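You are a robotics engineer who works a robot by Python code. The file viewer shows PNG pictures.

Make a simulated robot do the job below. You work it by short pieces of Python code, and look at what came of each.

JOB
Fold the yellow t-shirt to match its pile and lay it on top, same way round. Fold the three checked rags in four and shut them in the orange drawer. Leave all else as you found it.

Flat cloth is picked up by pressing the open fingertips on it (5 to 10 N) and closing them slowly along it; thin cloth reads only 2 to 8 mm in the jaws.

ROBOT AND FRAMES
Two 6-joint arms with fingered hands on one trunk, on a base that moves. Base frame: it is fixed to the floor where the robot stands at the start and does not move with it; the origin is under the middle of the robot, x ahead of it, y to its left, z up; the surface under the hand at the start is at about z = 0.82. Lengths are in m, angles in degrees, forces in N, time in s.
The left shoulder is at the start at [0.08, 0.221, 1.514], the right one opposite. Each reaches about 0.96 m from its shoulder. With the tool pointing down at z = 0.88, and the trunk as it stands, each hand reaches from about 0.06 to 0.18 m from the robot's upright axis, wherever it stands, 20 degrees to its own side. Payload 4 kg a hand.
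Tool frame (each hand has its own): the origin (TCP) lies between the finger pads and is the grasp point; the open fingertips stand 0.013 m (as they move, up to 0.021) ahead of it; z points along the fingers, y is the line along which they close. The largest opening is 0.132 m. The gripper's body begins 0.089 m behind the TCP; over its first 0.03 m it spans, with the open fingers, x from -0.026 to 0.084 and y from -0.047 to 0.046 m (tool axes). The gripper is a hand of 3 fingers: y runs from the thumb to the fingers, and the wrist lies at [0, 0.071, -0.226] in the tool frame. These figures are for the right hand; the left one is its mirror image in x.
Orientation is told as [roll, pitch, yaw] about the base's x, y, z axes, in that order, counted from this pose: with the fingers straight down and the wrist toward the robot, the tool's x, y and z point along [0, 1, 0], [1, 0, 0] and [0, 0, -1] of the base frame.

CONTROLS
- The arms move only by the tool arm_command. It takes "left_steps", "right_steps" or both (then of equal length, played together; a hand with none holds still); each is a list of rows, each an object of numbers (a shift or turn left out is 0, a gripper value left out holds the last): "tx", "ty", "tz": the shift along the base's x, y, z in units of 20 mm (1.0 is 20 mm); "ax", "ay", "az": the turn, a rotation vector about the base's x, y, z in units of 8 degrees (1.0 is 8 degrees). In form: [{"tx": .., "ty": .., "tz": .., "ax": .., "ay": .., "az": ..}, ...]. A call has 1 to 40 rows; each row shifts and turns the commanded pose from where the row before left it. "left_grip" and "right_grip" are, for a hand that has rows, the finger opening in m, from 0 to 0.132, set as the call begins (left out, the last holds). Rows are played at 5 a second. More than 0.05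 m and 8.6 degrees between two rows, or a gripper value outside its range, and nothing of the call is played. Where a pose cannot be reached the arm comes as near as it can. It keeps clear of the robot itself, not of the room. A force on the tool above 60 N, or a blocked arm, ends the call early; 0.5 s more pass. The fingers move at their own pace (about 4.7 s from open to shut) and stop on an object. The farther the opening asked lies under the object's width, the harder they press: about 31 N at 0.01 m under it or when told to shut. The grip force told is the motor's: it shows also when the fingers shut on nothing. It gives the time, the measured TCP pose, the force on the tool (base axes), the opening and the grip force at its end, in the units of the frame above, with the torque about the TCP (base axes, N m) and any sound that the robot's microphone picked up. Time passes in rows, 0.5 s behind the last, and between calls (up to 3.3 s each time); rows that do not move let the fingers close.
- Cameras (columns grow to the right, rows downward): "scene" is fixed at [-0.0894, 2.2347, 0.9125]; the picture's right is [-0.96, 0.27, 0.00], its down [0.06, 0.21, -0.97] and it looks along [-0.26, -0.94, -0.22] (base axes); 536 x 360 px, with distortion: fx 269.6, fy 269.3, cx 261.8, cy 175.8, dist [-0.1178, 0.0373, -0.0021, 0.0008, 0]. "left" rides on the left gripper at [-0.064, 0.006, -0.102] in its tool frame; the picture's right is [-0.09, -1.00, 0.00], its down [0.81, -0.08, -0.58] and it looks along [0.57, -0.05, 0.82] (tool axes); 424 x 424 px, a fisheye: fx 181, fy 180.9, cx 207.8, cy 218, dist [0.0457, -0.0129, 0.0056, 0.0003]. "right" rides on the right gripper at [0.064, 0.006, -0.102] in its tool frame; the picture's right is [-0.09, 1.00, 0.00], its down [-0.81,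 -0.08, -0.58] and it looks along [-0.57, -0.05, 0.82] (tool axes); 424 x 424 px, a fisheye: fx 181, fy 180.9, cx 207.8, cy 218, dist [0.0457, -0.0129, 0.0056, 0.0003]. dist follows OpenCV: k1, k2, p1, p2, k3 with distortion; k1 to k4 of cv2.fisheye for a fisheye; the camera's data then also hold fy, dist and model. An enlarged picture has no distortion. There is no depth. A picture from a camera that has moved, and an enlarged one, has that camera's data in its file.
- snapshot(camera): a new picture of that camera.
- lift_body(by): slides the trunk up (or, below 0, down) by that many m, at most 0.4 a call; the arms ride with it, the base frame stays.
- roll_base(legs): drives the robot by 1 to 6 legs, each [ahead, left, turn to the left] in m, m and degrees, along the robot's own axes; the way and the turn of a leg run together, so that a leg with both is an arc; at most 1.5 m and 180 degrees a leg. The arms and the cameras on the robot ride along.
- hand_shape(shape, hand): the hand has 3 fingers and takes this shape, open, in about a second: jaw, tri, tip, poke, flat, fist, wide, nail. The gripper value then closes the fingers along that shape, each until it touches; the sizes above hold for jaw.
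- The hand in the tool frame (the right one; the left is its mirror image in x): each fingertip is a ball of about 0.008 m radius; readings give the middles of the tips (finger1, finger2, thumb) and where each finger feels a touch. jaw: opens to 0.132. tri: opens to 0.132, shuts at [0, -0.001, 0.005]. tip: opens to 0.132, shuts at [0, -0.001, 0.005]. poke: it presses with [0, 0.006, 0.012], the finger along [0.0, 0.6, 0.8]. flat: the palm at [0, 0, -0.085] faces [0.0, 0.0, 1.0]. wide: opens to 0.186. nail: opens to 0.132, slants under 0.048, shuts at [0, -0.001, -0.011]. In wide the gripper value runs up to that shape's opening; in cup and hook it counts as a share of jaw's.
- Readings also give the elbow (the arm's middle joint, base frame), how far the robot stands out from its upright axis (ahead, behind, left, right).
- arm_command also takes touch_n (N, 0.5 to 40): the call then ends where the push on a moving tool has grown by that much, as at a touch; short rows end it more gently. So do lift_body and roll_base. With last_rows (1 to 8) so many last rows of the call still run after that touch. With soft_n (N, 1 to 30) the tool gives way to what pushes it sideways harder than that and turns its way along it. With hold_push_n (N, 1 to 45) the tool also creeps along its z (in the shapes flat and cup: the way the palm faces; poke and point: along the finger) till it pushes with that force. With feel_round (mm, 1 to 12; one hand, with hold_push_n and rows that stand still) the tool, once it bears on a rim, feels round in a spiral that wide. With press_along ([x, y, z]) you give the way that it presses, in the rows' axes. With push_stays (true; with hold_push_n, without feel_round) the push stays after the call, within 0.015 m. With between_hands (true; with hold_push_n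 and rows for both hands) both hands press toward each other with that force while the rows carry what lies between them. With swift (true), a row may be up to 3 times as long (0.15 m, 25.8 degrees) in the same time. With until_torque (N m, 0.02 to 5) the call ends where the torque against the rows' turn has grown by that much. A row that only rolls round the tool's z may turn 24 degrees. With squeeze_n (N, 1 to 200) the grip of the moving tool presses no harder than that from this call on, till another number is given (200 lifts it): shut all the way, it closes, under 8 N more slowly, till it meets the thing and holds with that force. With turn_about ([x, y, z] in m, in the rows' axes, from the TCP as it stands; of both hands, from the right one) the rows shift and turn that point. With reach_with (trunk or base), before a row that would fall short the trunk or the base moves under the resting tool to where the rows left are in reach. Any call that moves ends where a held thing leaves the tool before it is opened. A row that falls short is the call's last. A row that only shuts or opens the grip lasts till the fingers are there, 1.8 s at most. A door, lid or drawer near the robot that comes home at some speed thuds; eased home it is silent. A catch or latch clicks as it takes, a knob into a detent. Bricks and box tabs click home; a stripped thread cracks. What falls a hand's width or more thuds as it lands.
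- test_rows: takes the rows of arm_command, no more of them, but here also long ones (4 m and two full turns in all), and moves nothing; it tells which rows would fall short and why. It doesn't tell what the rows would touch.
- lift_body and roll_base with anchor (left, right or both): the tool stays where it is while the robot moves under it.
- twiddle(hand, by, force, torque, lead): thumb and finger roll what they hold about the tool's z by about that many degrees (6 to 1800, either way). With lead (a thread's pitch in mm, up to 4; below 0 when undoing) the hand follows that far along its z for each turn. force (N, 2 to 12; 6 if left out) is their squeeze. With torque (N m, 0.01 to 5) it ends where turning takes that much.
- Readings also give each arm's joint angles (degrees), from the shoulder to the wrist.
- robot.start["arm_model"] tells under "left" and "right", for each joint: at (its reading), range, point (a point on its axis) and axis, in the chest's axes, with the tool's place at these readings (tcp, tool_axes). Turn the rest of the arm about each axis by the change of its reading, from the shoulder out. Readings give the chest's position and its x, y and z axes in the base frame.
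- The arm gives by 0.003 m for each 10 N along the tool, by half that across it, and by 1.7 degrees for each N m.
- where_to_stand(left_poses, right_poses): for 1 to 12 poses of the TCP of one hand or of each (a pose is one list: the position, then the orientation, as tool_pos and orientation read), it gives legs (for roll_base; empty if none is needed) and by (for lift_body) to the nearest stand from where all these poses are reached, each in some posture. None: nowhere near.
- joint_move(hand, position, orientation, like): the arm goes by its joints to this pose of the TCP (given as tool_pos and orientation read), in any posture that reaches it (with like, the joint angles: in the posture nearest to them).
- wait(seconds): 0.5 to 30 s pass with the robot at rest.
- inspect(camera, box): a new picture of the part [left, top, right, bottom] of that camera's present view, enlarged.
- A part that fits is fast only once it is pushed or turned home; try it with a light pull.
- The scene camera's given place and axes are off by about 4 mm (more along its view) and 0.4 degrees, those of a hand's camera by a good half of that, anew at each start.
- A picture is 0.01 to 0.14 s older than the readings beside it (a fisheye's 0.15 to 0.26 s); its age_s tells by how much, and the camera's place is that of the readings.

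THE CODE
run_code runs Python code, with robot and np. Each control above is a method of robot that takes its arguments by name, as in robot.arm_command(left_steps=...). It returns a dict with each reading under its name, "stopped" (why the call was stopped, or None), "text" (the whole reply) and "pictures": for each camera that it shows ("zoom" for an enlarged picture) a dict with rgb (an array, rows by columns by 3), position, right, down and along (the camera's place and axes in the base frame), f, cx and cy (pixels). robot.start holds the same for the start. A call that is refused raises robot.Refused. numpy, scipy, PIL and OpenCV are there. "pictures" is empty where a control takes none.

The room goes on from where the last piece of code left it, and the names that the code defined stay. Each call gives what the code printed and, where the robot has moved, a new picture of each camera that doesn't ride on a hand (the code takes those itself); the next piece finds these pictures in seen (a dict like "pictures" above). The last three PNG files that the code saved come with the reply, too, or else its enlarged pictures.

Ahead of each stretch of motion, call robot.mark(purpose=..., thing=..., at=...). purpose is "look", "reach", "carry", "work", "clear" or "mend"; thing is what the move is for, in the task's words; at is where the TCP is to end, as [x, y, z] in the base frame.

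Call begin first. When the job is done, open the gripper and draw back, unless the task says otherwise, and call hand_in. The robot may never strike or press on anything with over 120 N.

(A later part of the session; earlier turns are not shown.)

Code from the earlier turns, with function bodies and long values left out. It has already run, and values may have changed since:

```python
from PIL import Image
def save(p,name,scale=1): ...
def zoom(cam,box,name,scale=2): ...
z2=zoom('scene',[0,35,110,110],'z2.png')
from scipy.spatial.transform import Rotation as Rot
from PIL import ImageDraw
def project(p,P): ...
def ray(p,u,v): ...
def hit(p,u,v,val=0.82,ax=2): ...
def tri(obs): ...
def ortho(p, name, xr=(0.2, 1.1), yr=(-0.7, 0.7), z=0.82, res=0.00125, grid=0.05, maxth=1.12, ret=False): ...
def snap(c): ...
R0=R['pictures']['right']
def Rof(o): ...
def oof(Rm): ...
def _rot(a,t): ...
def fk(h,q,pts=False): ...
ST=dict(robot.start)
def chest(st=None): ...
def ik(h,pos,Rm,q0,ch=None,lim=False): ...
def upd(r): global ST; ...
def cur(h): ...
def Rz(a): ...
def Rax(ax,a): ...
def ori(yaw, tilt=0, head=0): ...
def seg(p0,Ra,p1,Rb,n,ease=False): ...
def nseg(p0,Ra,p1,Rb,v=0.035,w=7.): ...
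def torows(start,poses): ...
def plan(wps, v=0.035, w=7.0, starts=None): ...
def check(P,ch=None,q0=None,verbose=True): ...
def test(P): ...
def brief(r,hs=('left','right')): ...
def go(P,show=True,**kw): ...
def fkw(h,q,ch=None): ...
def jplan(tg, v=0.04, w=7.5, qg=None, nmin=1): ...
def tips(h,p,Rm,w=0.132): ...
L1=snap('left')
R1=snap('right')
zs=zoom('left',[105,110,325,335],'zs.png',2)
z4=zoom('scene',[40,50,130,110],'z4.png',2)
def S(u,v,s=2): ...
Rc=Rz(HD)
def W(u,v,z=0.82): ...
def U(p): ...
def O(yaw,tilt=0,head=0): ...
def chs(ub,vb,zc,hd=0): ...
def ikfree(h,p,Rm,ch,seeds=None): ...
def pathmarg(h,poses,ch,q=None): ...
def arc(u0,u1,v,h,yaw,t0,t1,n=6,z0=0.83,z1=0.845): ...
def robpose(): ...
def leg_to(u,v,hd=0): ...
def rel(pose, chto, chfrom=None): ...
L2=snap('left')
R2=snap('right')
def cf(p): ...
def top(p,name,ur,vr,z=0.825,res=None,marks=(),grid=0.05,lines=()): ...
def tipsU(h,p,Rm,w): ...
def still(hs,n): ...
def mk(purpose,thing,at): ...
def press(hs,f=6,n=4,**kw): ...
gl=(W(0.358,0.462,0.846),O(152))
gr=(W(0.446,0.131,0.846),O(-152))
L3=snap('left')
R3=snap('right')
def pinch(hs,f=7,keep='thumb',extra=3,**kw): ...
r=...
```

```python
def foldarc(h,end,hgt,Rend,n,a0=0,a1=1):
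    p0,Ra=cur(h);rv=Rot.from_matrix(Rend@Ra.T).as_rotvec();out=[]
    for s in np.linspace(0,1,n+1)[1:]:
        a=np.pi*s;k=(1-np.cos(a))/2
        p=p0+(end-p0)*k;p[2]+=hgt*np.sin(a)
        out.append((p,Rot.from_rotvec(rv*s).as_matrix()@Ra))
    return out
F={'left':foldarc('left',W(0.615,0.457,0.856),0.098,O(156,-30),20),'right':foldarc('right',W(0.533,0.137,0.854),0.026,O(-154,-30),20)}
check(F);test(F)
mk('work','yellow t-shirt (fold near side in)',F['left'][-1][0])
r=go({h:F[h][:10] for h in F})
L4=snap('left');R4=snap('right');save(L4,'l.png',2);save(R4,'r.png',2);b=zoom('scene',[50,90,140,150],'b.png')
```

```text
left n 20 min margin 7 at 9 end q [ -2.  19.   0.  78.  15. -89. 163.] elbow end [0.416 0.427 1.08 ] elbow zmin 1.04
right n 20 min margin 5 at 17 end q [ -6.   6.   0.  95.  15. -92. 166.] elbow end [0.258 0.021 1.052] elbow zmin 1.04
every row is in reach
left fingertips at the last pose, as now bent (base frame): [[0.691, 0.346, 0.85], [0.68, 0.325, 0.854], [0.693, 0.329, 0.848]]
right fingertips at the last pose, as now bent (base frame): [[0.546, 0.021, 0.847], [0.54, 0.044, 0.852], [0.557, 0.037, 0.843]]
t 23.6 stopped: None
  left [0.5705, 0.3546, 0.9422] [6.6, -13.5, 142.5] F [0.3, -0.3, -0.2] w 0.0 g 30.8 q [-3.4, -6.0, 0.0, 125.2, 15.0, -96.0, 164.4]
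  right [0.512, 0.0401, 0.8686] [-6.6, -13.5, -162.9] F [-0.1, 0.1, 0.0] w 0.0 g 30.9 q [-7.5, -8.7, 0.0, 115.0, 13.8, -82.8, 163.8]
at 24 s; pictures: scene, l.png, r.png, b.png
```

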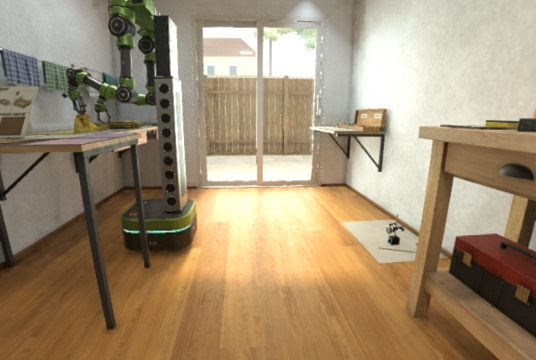

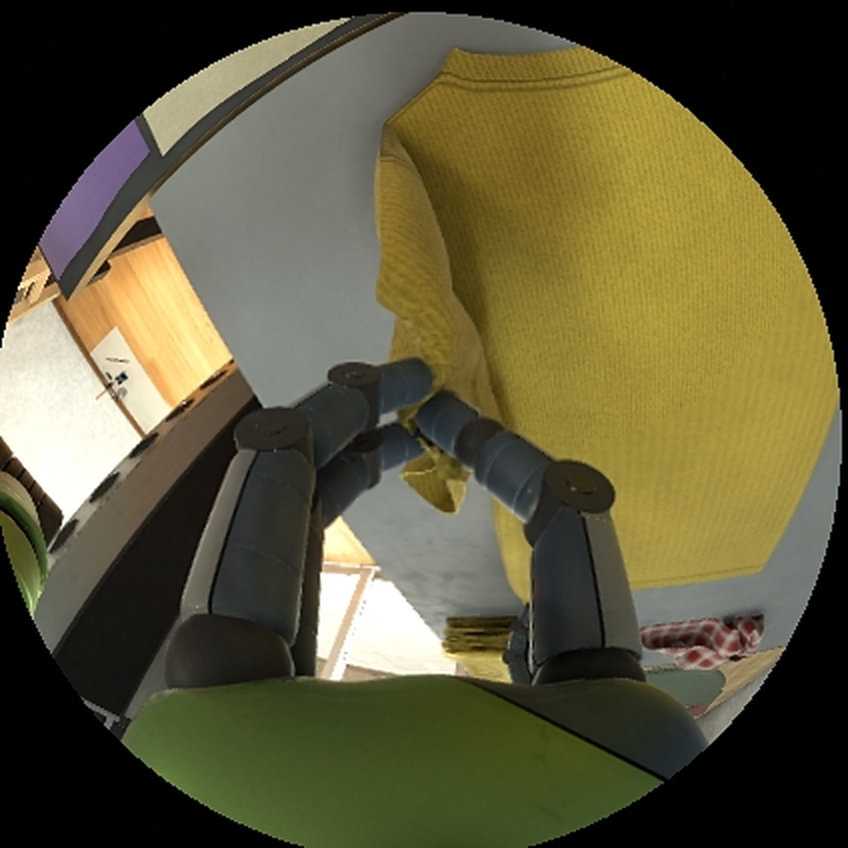

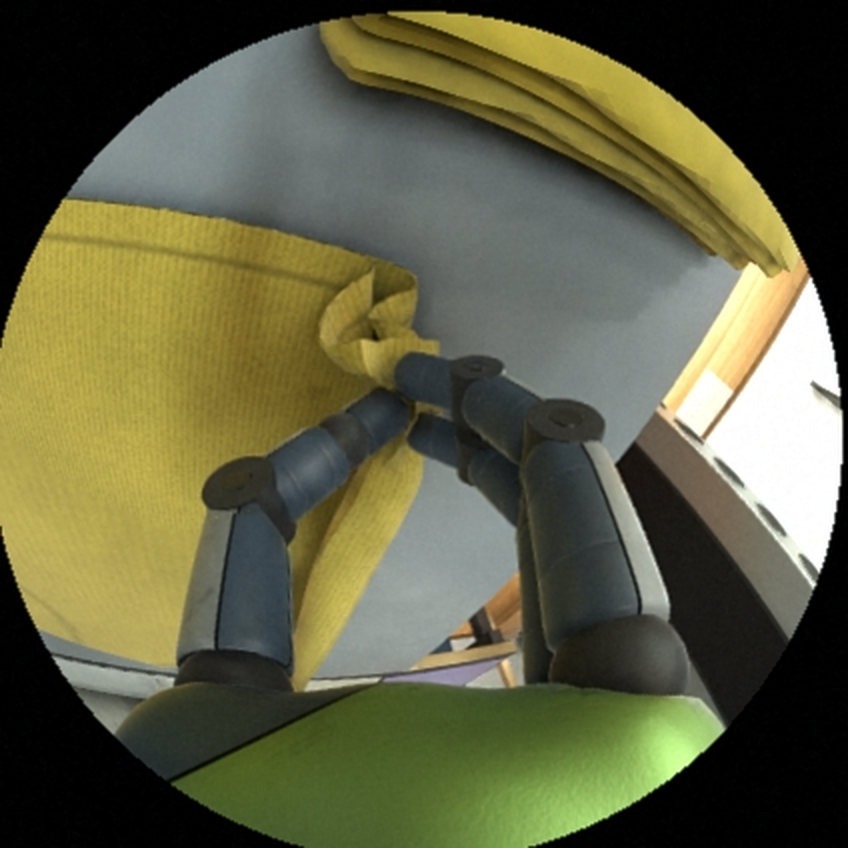

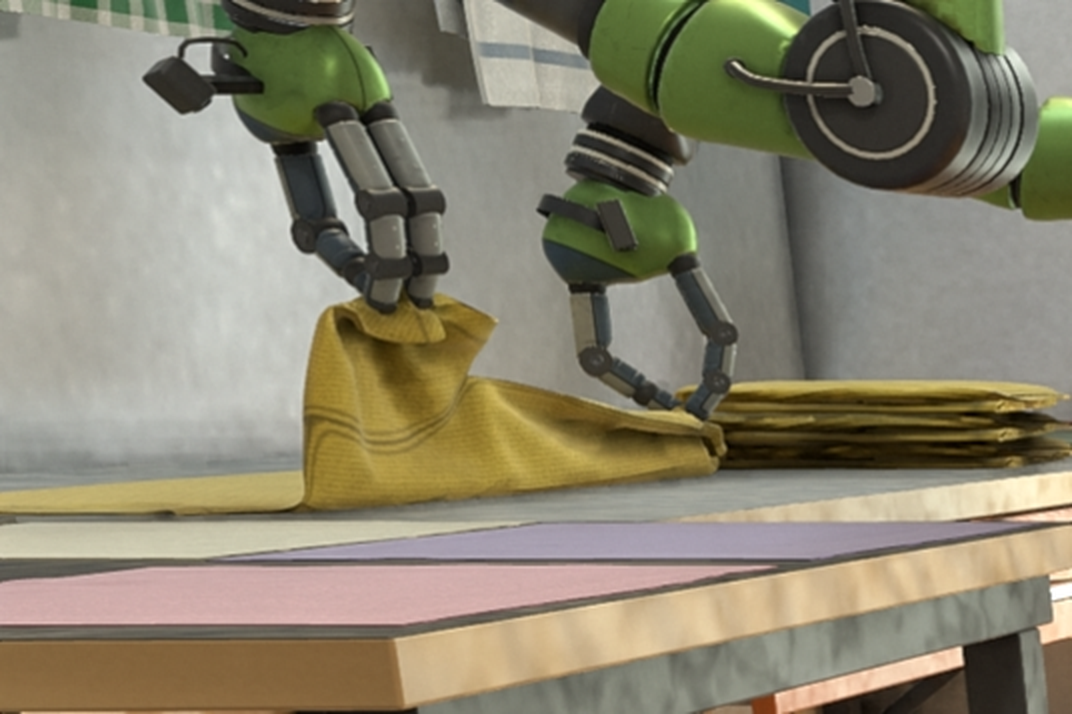

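```python
for h,yaw in(('left',156),('right',-154)):
    ps=[p for p,_ in F[h][10:]];Rs=[Q for _,Q in seg(*cur(h),ps[-1],O(yaw,-25),10)]
    F[h]=list(zip(ps,Rs))
r=go(F)
L4=snap('left');R4=snap('right');save(L4,'l.png',2)
ln=[[(0.497,0),(0.497,0.7)],[(0.692,0),(0.692,0.7)]]
top(L4,'a.png',(0.40,0.80),(0.25,0.65),z=0.83,lines=ln);top(R4,'b.png',(0.40,0.80),(0.02,0.42),z=0.83,lines=ln)
b=zoom('scene',[50,90,140,150],'c.png')
```

```text
t 26.6 stopped: None
  left [0.6901, 0.3326, 0.8553] [10.9, -22.9, 142.5] F [0.9, 0.1, 0.4] w 0.0 g 31.4 q [-2.4, 15.0, 0.0, 84.7, 14.8, -86.9, 162.3]
  right [0.5497, 0.0339, 0.8543] [-11.7, -22.0, -162.6] F [-0.1, 0.0, 0.0] w 0.0 g 30.6 q [-5.9, 2.5, 0.0, 100.4, 15.2, -88.9, 165.5]
at 27 s; pictures: scene, a.png, b.png, c.png
```

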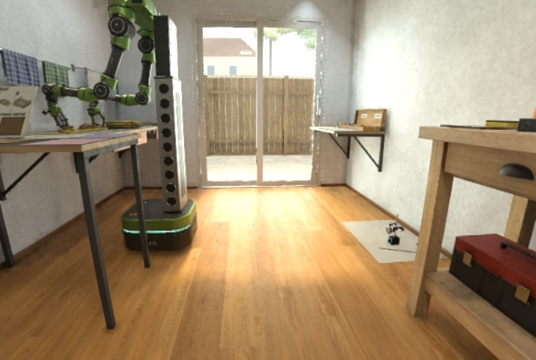

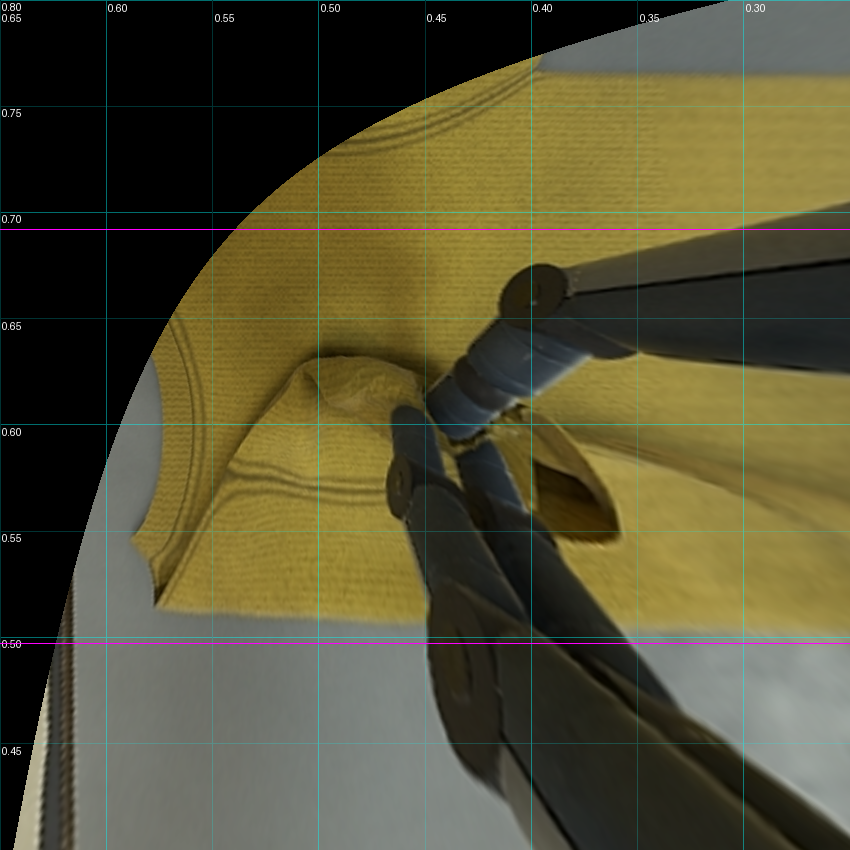

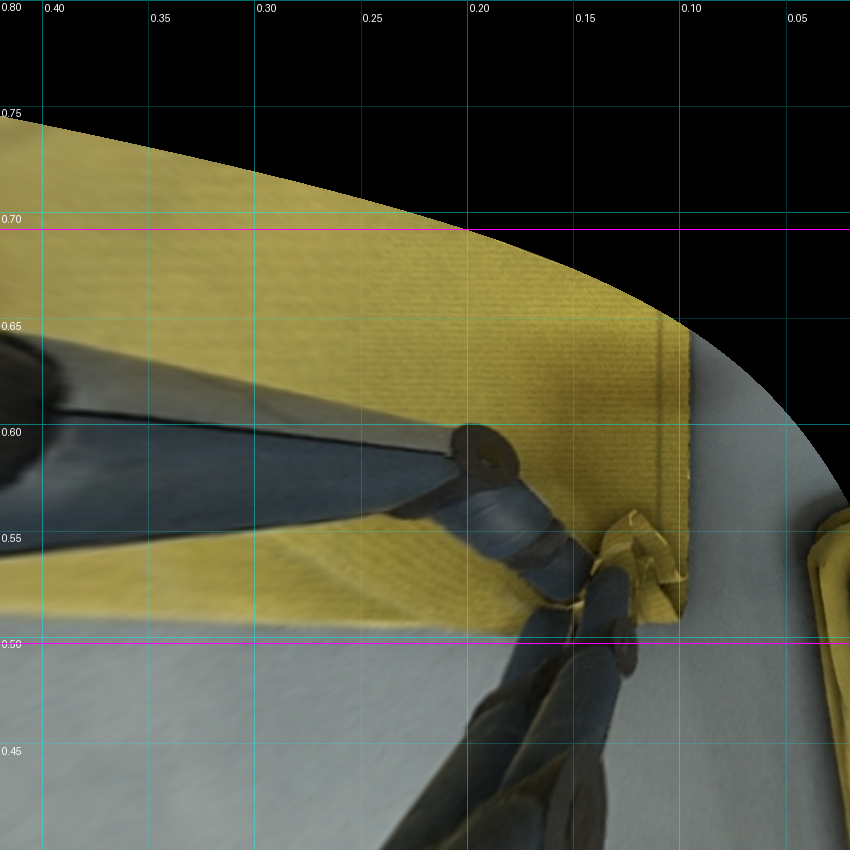

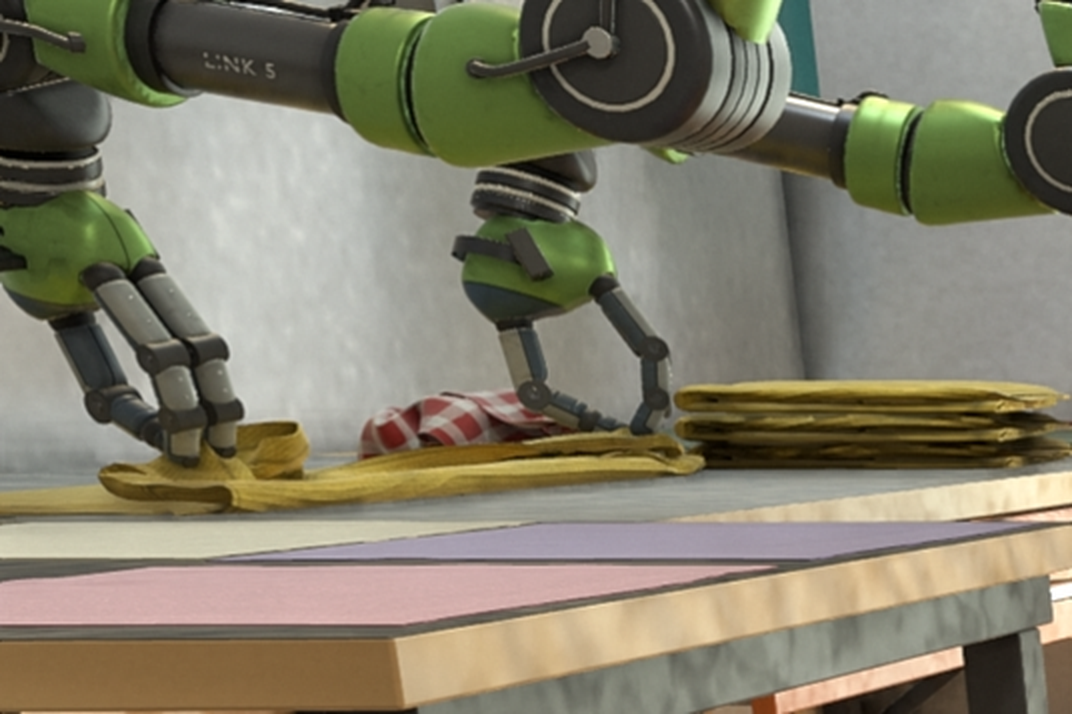

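```python
r=go(plan({'left':[(W(0.598,0.457,0.858),O(156,-22))],'right':[(W(0.526,0.137,0.854),O(-154,-22))]},v=0.006))
mk('clear','yellow t-shirt (near side)',W(0.64,0.457,0.92))
P={'left':[cur('left')]*3+seg(*cur('left'),W(0.612,0.457,0.866),O(156,-18),4),'right':[cur('right')]*3+seg(*cur('right'),W(0.540,0.137,0.862),O(-154,-18),4)}
r=go(P,left_grip=0.034,right_grip=0.031)
a=zoom('left',[110,100,310,300],'a.png');b=zoom('right',[110,100,310,300],'b.png');c=zoom('scene',[50,90,140,150],'c.png')
```

```text
t 28.0 stopped: None
  left [0.6743, 0.3351, 0.8585] [9.2, -20.0, 143.6] F [1.0, -0.6, -0.3] w 0.0 g 31.7 q [-2.7, 10.5, 0.0, 91.6, 14.4, -85.8, 162.7]
  right [0.5432, 0.0351, 0.8539] [-9.8, -20.2, -163.3] F [1.0, -0.3, 0.2] w 0.0 g 30.8 q [-6.6, 0.1, 0.0, 103.2, 14.1, -87.0, 165.4]
t 30.8 stopped: None
  left [0.6873, 0.333, 0.8656] [7.2, -16.4, 144.1] F [0.4, -0.2, -0.3] w 0.0348 g 0.1 q [-2.7, 10.1, 0.0, 93.5, 14.1, -83.5, 162.0]
  right [0.5553, 0.0323, 0.8617] [-8.5, -16.1, -163.7] F [0.6, 0.3, -0.8] w 0.0325 g 0.0 q [-6.2, -0.5, 0.0, 105.5, 14.6, -84.4, 164.4]
at 31 s; pictures: scene, a.png, b.png, c.png
```

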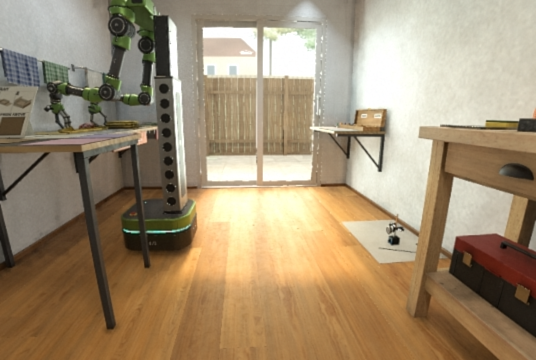

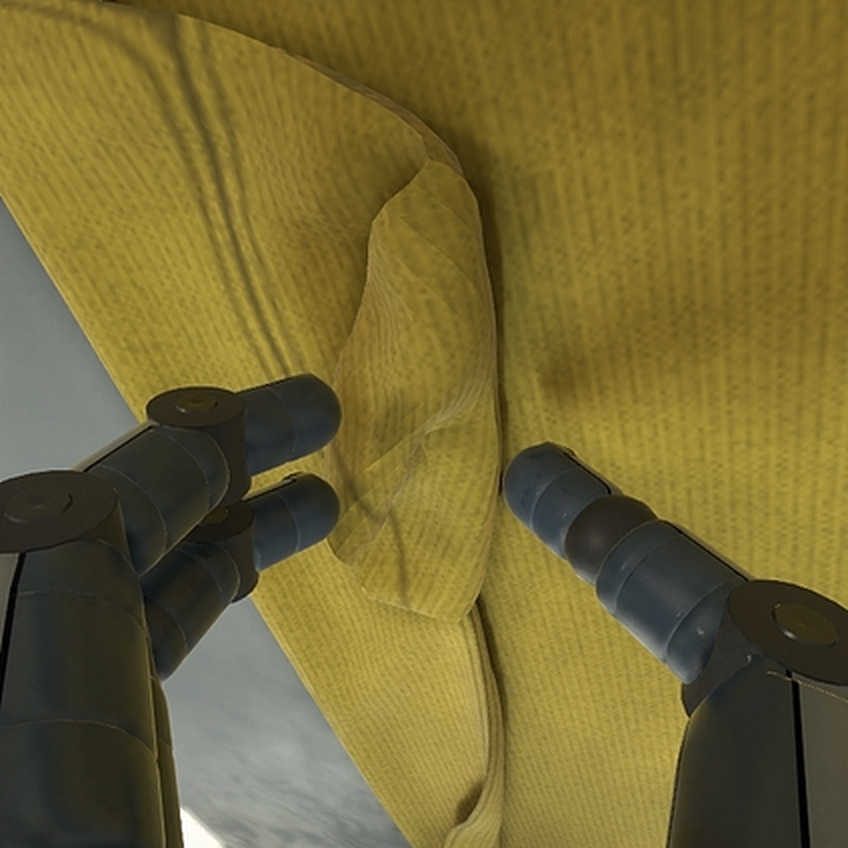

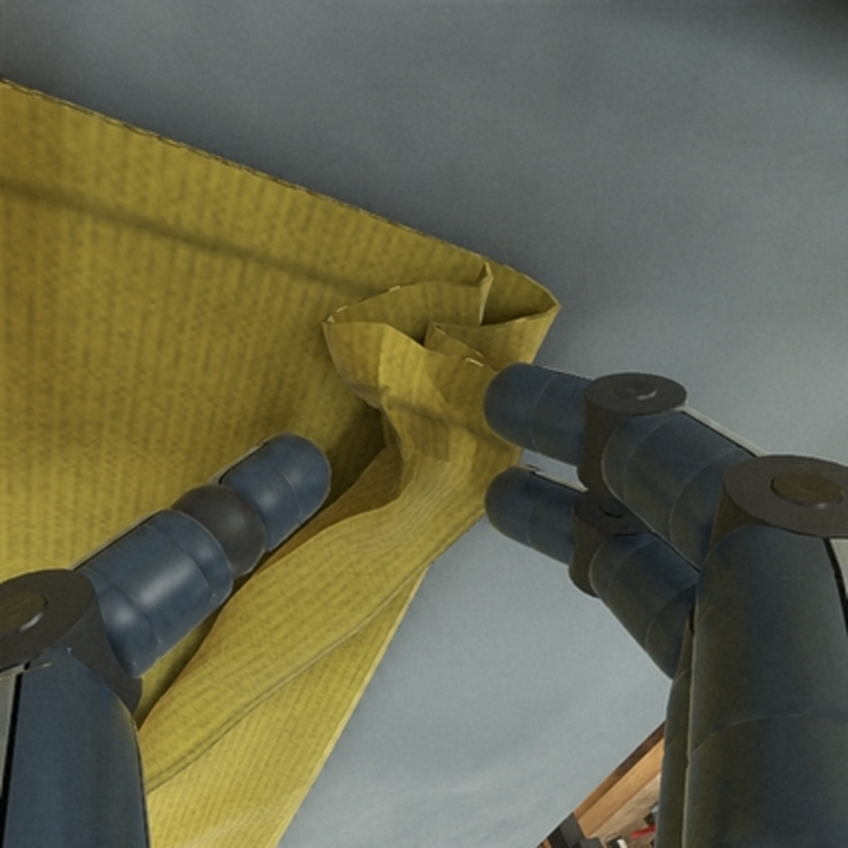

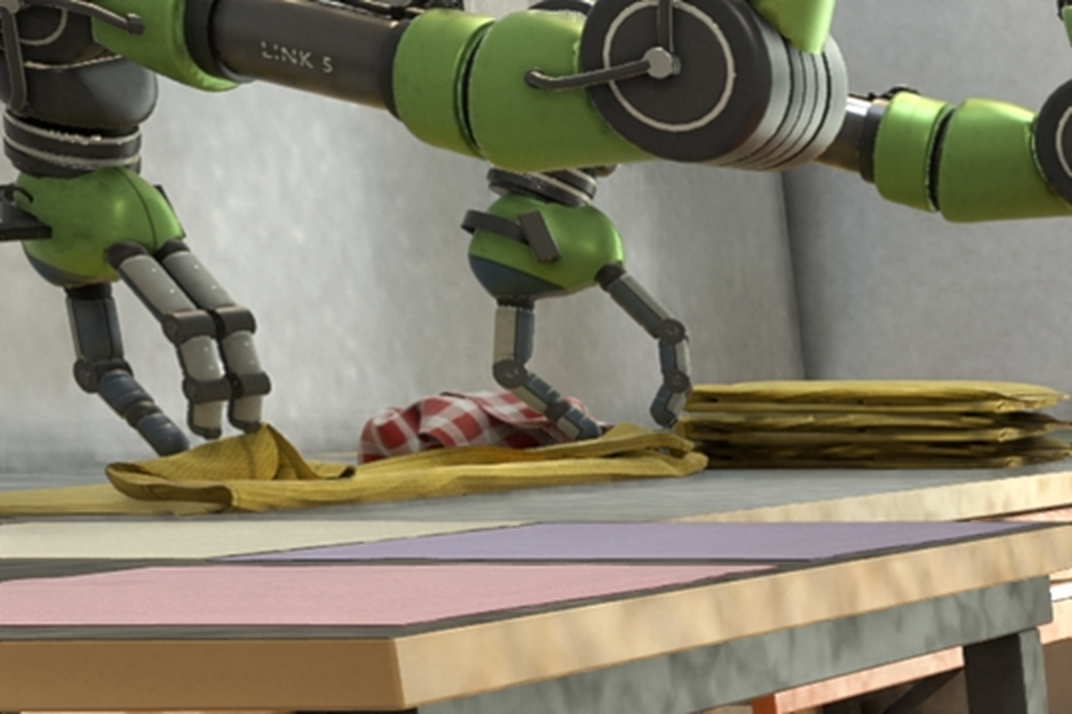

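```python
L5=snap('left');R5=snap('right')
top(a,'a.png',(0.48,0.70),(0.35,0.57),z=0.84,lines=ln,grid=0.02,marks=tipsU('left',*cur('left'),0.034));top(b,'b.png',(0.45,0.67),(0.06,0.28),z=0.84,lines=ln,grid=0.02,marks=tipsU('right',*cur('right'),0.032))
print(np.array(tipsU('left',*cur('left'),0.034)),np.array(tipsU('right',*cur('right'),0.032)))
for nm,px,v in(('sleeve peak',(266,425),0.45),('hem peak',(625,425),0.13),('hem edge',(690,440),0.11),('hem fold',(706,462),0.10),('sh fold',(232,497),0.577),('sleeve crest',(108,467),0.50)):
    print(nm,hit(cf(c),*S(*px),v,1))
```

```text
[[0.584 0.456 0.869]
 [0.593 0.478 0.866]
 [0.632 0.447 0.855]] [[0.522 0.115 0.862]
 [0.512 0.137 0.865]
 [0.558 0.147 0.851]]
sleeve peak [0.568 0.45  0.861]
hem peak [0.533 0.13  0.851]
hem edge [0.501 0.11  0.84 ]
hem fold [0.497 0.1   0.824]
sh fold [0.512 0.577 0.827]
sleeve crest [0.624 0.5   0.839]
at 31 s; pictures: a.png, b.png
```

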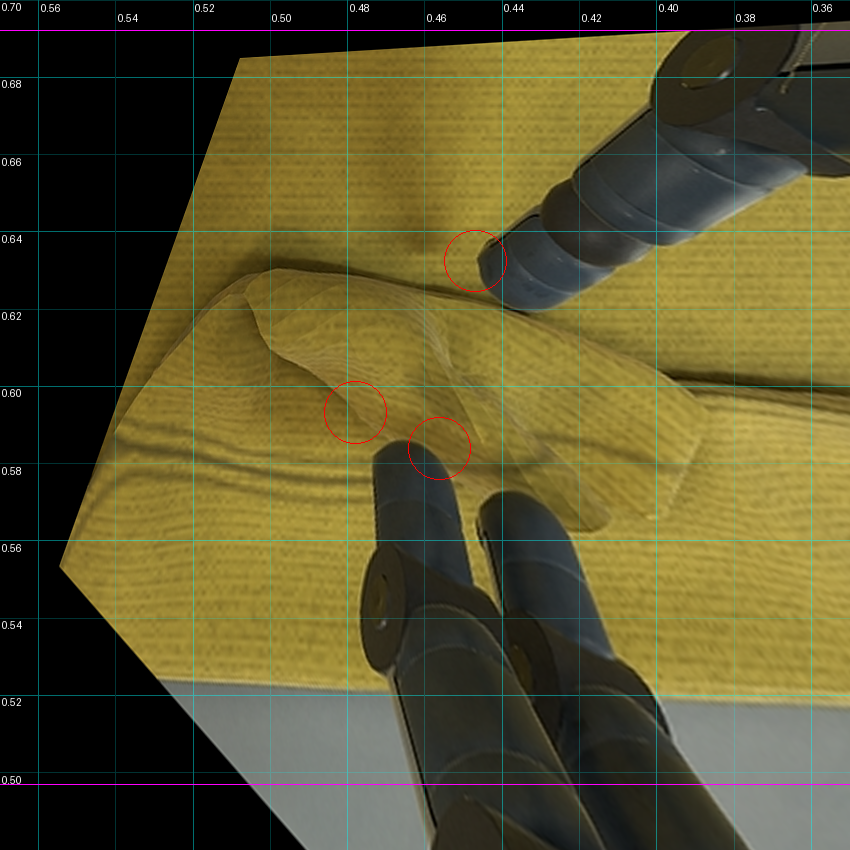

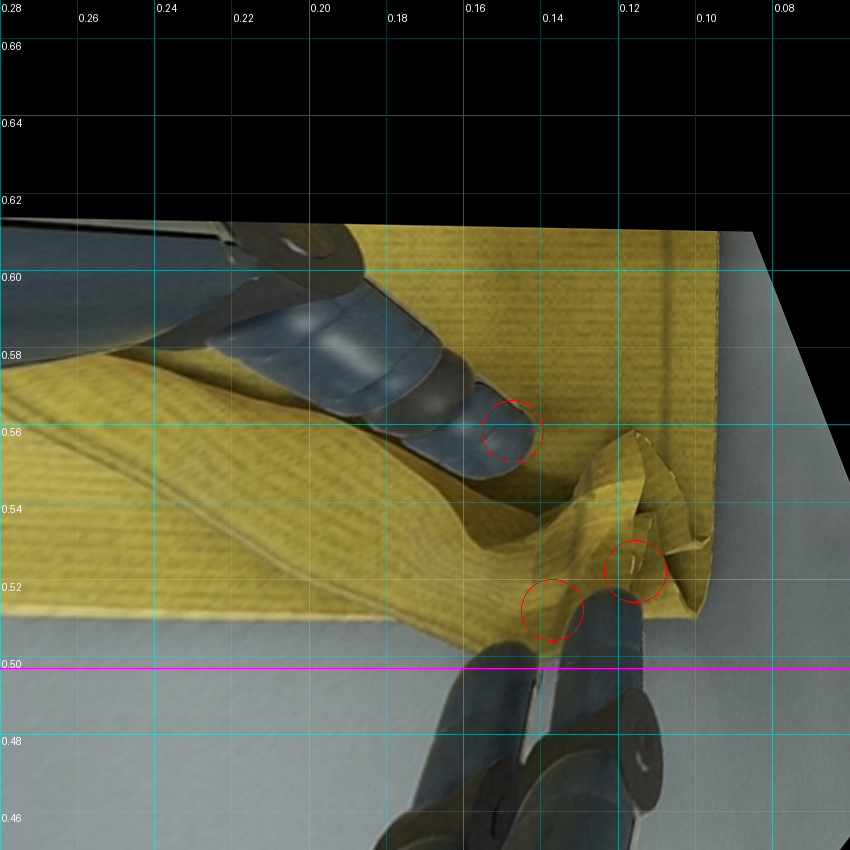

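```python
def byf(u,v,z,Rm,w=0.033): return (W(u,v,z)-Rm@np.array([0,w/2+0.008,0.005]),Rm)
def byt(u,v,z,Rm,w=0.033): return (W(u,v,z)-Rm@np.array([0,-w/2-0.009,0.004]),Rm)
Ol=O(156,15);Or=O(-154,15)
P=plan({'left':[byf(0.552,0.455,0.872,O(156,2)),byf(0.545,0.45,0.844,Ol)],'right':[byf(0.485,0.132,0.866,O(-154,2)),byf(0.478,0.135,0.841,Or)]},v=0.016)
st={h:P[h][-1] for h in P}
P2=plan({'left':[byf(0.685,0.455,0.842,Ol)],'right':[byf(0.605,0.13,0.839,Or)]},v=0.012,starts=st)
st={h:P2[h][-1] for h in P}
P3=plan({'left':[(W(0.76,0.46,0.91),O(156,15))],'right':[(W(0.68,0.13,0.91),O(-154,8))]},v=0.02,starts=st)
P={h:P[h]+P2[h]+P3[h] for h in P};check(P)
mk('work','yellow t-shirt (smooth near flap)',P['left'][-1][0])
r=go(P)
L5=snap('left');R5=snap('right')
top(L5,'a.png',(0.45,0.95),(0.15,0.65),z=0.828,lines=ln);top(R5,'b.png',(0.42,0.85),(0.02,0.45),z=0.828,lines=ln)
c=zoom('scene',[40,90,130,150],'c.png')
```

```text
left n 22 min margin 10 at 0 end q [ -2.  14.   0.  90.  18. -52. 151.] elbow end [0.387 0.434 1.066] elbow zmin 1.04
right n 22 min margin 8 at 0 end q [ -5.   6.   0. 102.  14. -63. 157.] elbow end [0.259 0.02  1.052] elbow zmin 1.04
t 35.7 stopped: None
  left [0.833, 0.3087, 0.9097] [-6.1, 13.8, 144.3] F [-0.5, 0.3, -0.3] w 0.0348 g 0.0 q [-2.0, 13.1, 0.0, 91.2, 17.5, -52.7, 151.6]
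  right [0.6923, -0.0012, 0.9094] [3.7, 7.4, -164.7] F [-0.1, 0.4, 0.2] w 0.0323 g 0.0 q [-4.9, 5.4, 0.0, 103.3, 14.3, -63.1, 156.5]
at 36 s; pictures: scene, a.png, b.png, c.png
```

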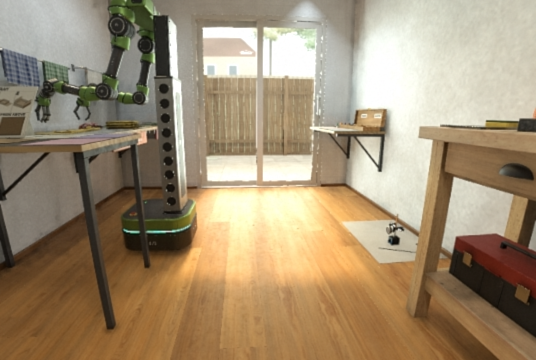

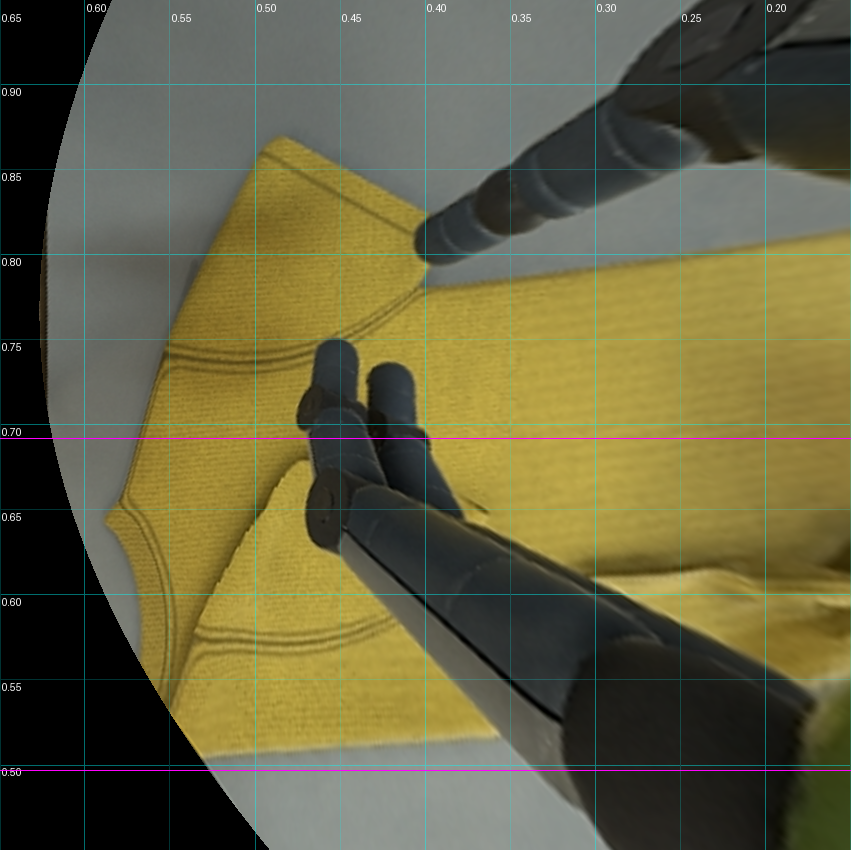

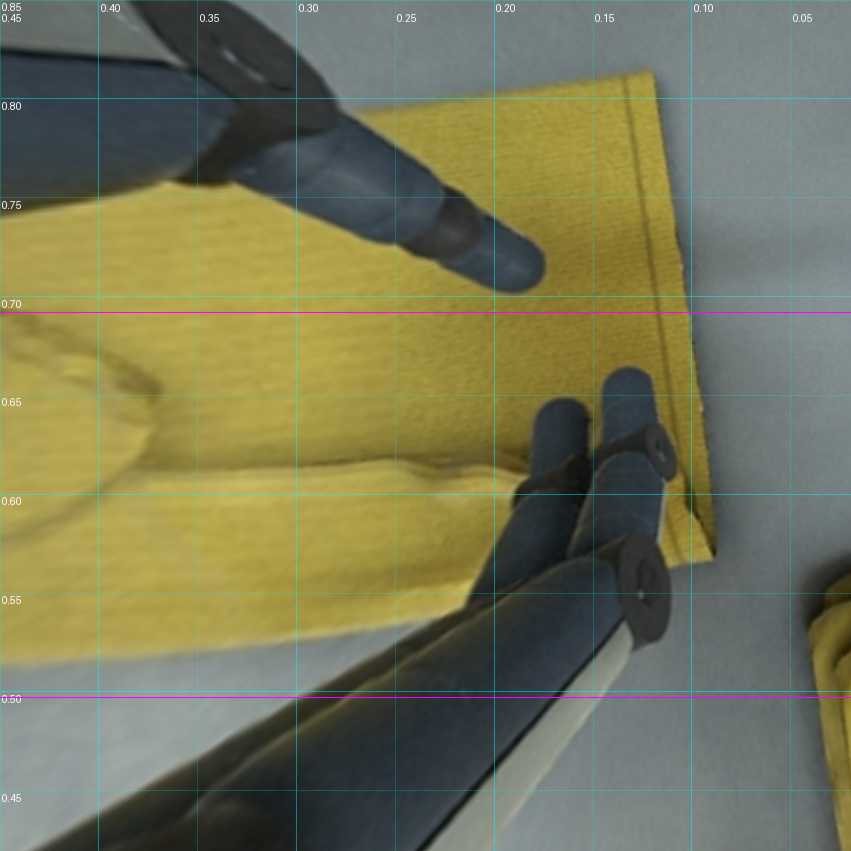

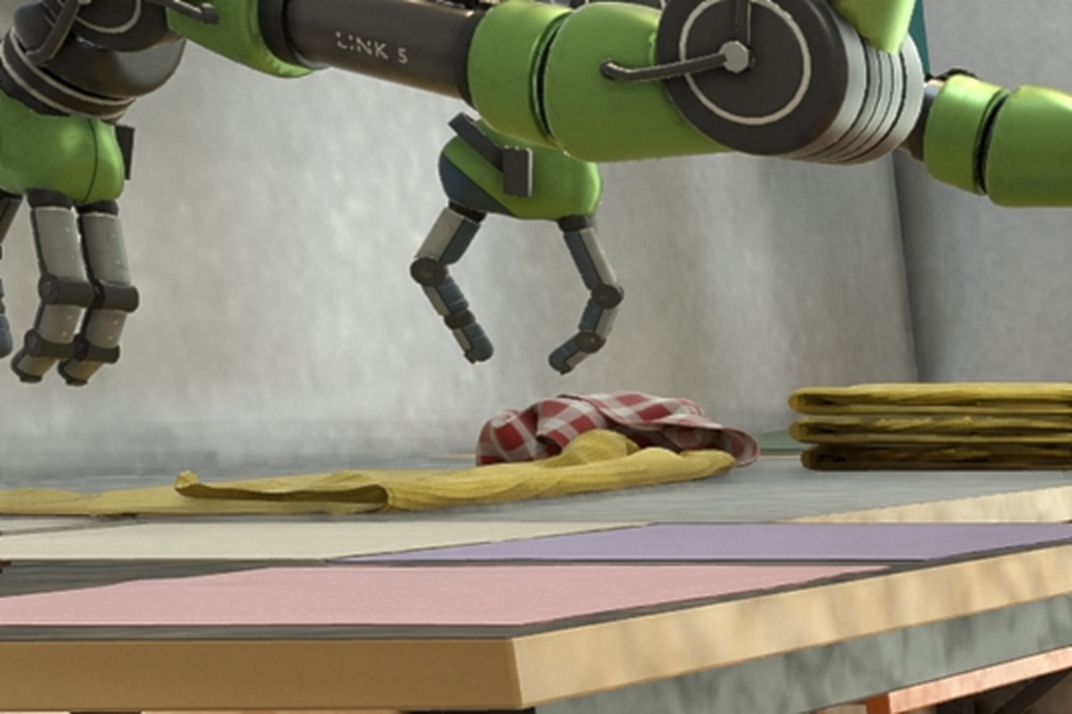

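```python
a=zoom('right',[190,140,330,280],'a.png');b=zoom('left',[180,230,320,350],'b.png');save(R5,'r.png',2)
```

```text
at 36 s; pictures: a.png, b.png, r.png
```

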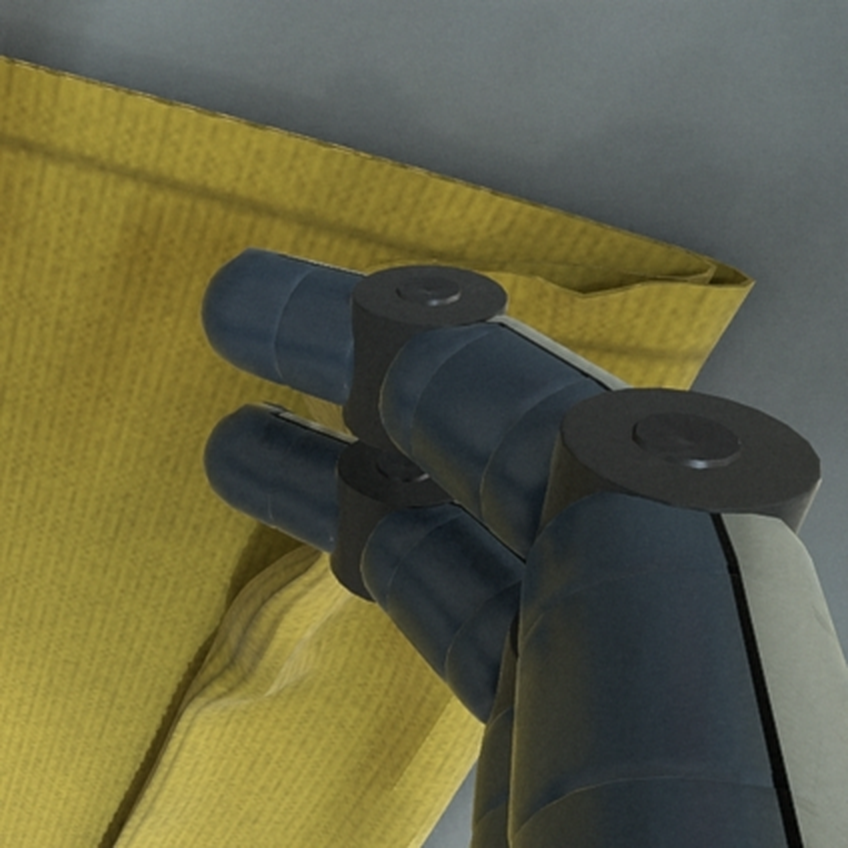

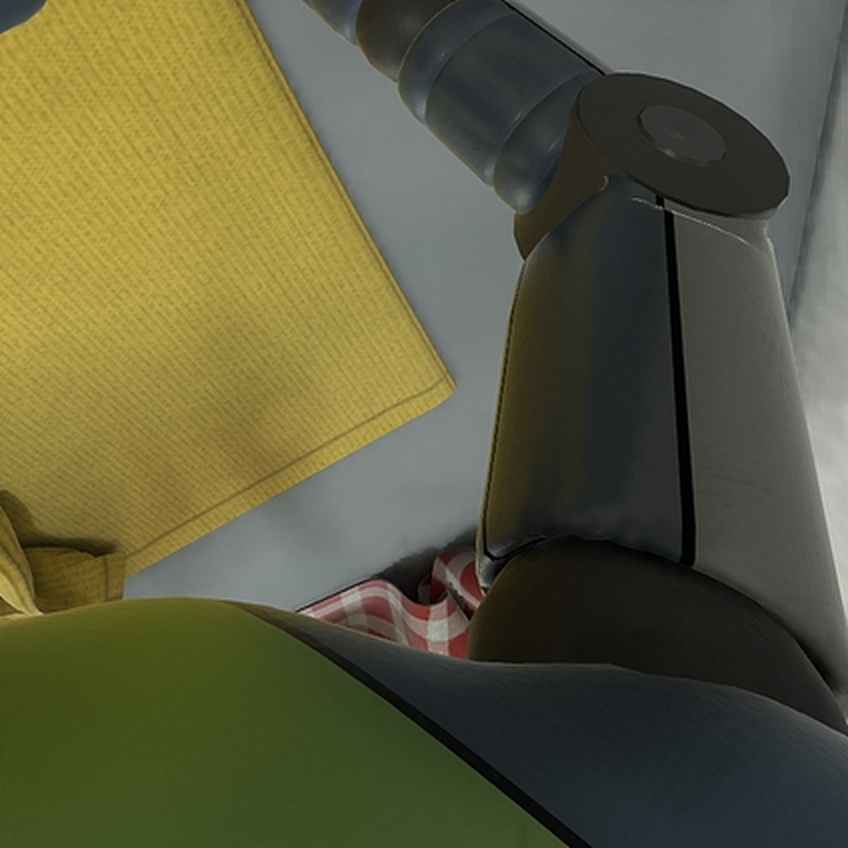

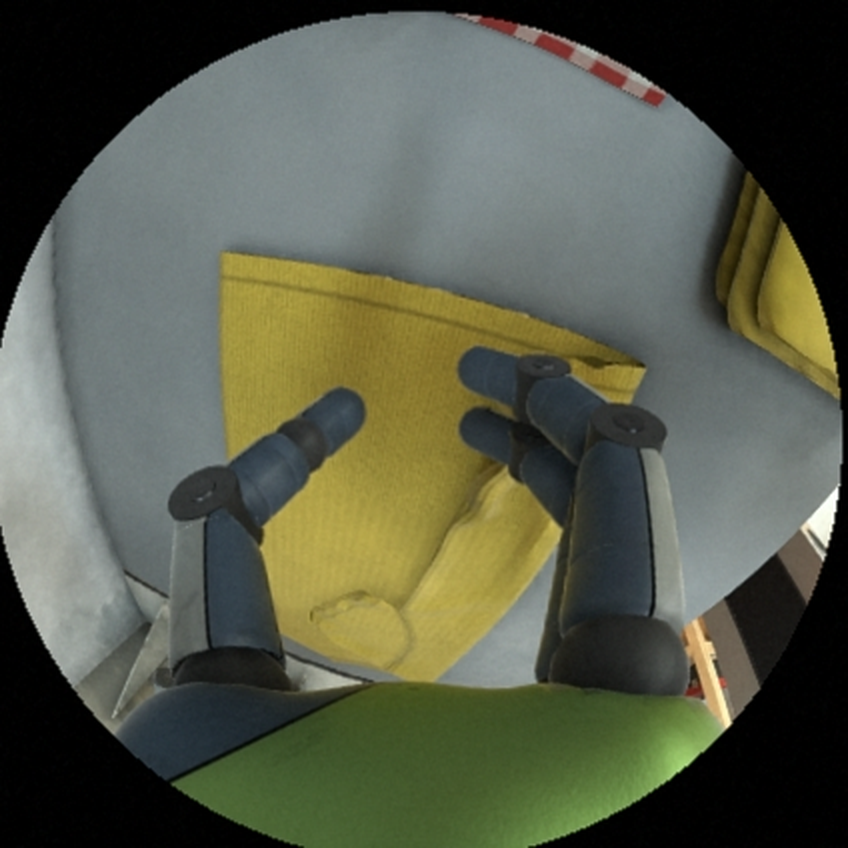

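```python
print('sign far top',U(hit(L1,*S(218,60),1.085)))
mk('reach','yellow t-shirt (far hem corner)',W(0.80,0.14,0.85))
r=upd(robot.hand_shape(shape='tip',hand='right'));print(ST['right_fingertips'],ST['right_width'])
R6=snap('right');save(R6,'r.png',2)
top(R6,'b.png',(0.45,0.85),(0.02,0.42),z=0.828)
```

```text
sign far top [0.984 0.676 1.085]
[[0.012, 0.0716, 0.0061], [-0.012, 0.072, 0.0062], [0.0, -0.074, 0.0041]] 0.13
at 37 s; pictures: scene, r.png, b.png
```

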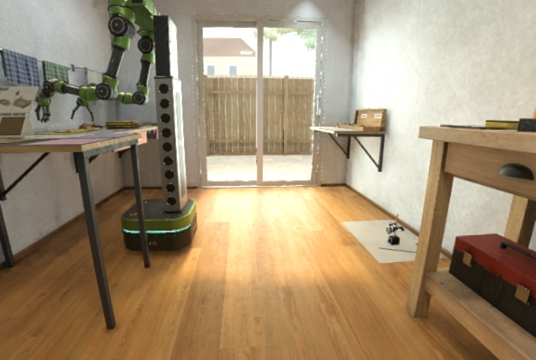

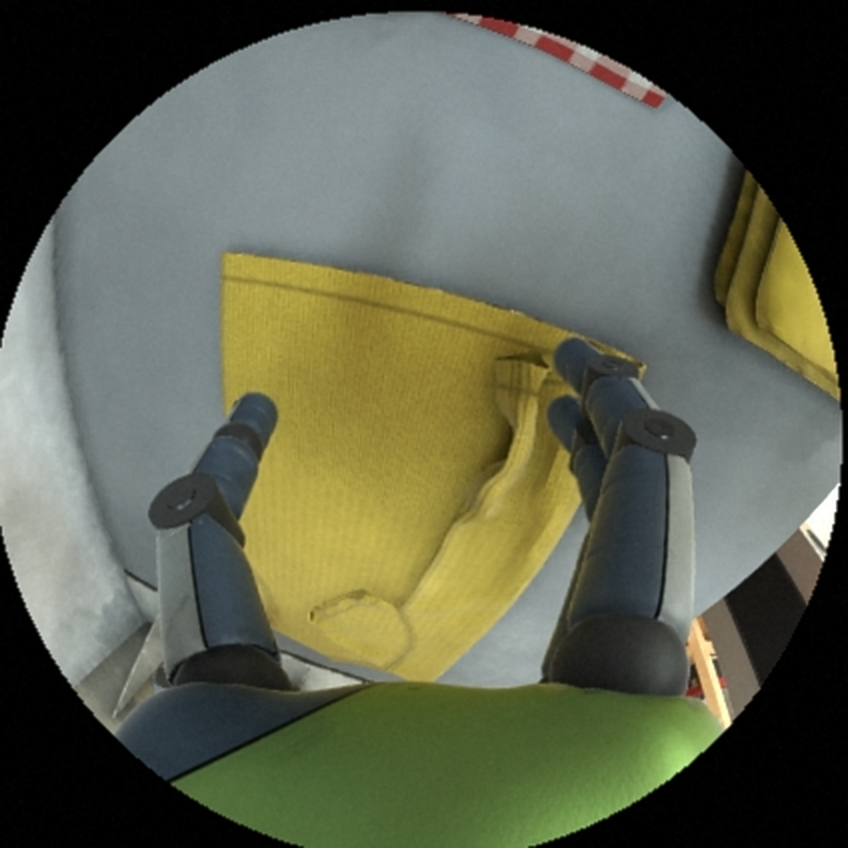

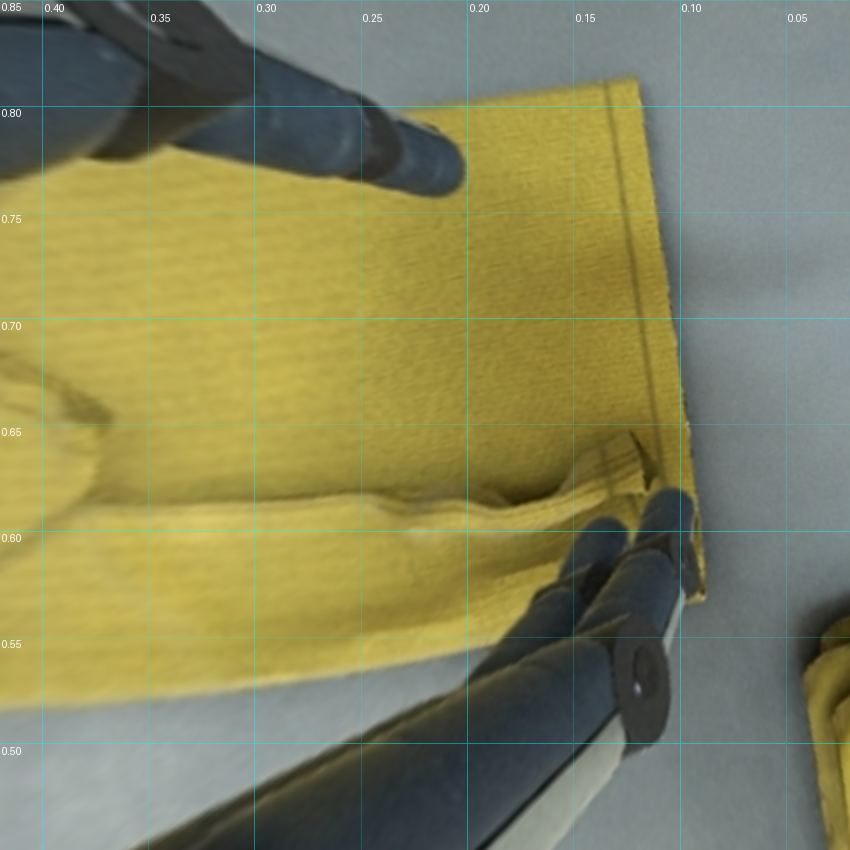

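```python
SA=5.8;Cs=np.array([0.633,0.099]);ew=np.array([np.cos(np.radians(SA)),np.sin(np.radians(SA))]);el=np.array([-ew[1],ew[0]])
def SW(w,l,z): q=Cs+w*ew+l*el;return W(q[0],q[1],z)
def SU(u,v): d=np.array([u,v])-Cs;return d@ew,d@el
print(SU(0.868,0.487),SU(0.813,0.12),SU(0.644,0.588),SU(0.78,0.40))
def arcs(w0,w1,l,h,yaw,t0,t1,n=8,z0=0.836,z1=0.85):
    return [(SW(w0+(w1-w0)*(1-np.cos(np.pi*s))/2,l,z0+(z1-z0)*s+h*np.sin(np.pi*s)),O(yaw,t0+(t1-t0)*s,SA)) for s in np.linspace(0,1,n+1)]
for ub in(0.17,0.19,0.21):
    ch=chs(ub,0.28,1.42)
    for t0 in (0,-10):
        m1,q1=pathmarg('left',arcs(0.252,-0.03,0.36,0.11,96,t0,65),ch);m2,q2=pathmarg('right',arcs(0.173,0.048,0.03,0.05,-84,t0,65),ch)
        print(ub,t0,m1,m2)
ch=chs(0.19,0.28,1.42)
print(pathmarg('left',arcs(0.252,-0.03,0.36,0.11,96,0,65),ch)[1].round(0));print(pathmarg('right',arcs(0.173,0.048,0.03,0.05,-84,0,65),ch)[1].round(0))
```

```text
(np.float64(0.27300680988174836), np.float64(0.36226548518757745)) (np.float64(0.18120070983002368), np.float64(0.002702361392474207)) (np.float64(0.06036021711957744), np.float64(0.485385047348265)) (np.float64(0.17666540964989874), np.float64(0.28460381767157217))
0.17 0 20.844017092295715 24.35713944641978
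0.17 -10 -99 20.71644027382878
0.19 0 18.687895895497974 22.507968861058757
0.19 -10 18.471528639631032 19.02144381549347
0.21 0 16.48461746522304 20.98205145637283
0.21 -10 16.359033573550562 17.400087077080613
[[  5.  33.   0.  52.  40. -86.  87.]
 [  5.  24.   0.  74.  40. -89.  90.]
 [  5.  15.   0.  93.  40. -90.  91.]
 [  5.   4.   0. 109.  40. -89.  90.]
 [  5.  -9.   0. 121.  40. -82.  85.]
 [  5. -22.   0. 128.  42. -71.  75.]
 [  4. -34.   0. 128.  49. -56.  58.]
 [  4. -41.   0. 120.  65. -43.  35.]
 [  3. -41.   0. 108.  88. -38.   4.]]
[[ -2.  26.   0.  64.  40. -92.  87.]
 [ -2.  19.   0.  77.  40. -92.  86.]
 [ -1.  12.   0.  89.  41. -89.  83.]
 [ -1.   5.   0.  99.  42. -85.  79.]
 [ -0.  -3.   0. 106.  44. -79.  73.]
 [  1. -11.   0. 110.  47. -71.  64.]
 [  2. -18.   0. 111.  53. -63.  51.]
 [  3. -22.   0. 107.  63. -56.  34.]
 [  4. -23.   0. 100.  76. -51.  15.]]
at 37 s; pictures: none, as the robot has not moved
```

```python
X,e=tri([(L1,*S(612,72)),(z2,*S(393,497))]);print('blue front bottom right',U(X),e)
uu=U(X)[0]
for nm,zz,px in(('blue bl',z2,(82,437)),('blue tl',z2,(25,122)),('blue tr',z2,(353,222)),('blue br',z2,(393,497)),('green tl',z4,(52,125)),('green tr',z4,(332,208)),('green bl',z4,(106,450)),('green br',z4,(371,487)),('blue back bl',z2,(48,384)),('green back bl',z4,(61,379))):
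    print(nm,hit(cf(zz),*S(*px),uu+(0.025 if 'back' in nm else 0.003 if ' t' in nm else 0),0))
print(U(hit(L1,*S(355,22),0,0)*0+0) if False else '', hit(cf(L1),*S(355,22),uu,0),hit(cf(L1),*S(500,36),uu,0))
```

```text
blue front bottom right [0.907 0.218 1.125] [0.004616758501241585, 0.00461773310663757]
blue bl [0.907 0.477 1.13 ]
blue tl [0.91  0.465 1.328]
blue tr [0.91  0.198 1.326]
blue br [0.907 0.214 1.121]
green tl [0.91  0.125 1.325]
green tr [ 0.91  -0.147  1.325]
green bl [0.907 0.133 1.122]
green br [ 0.907 -0.135  1.124]
blue back bl [0.932 0.464 1.165]
green back bl [0.932 0.126 1.167]
 [0.907 0.484 1.135] [0.907 0.343 1.134]
at 37 s; pictures: none, as the robot has not moved
```

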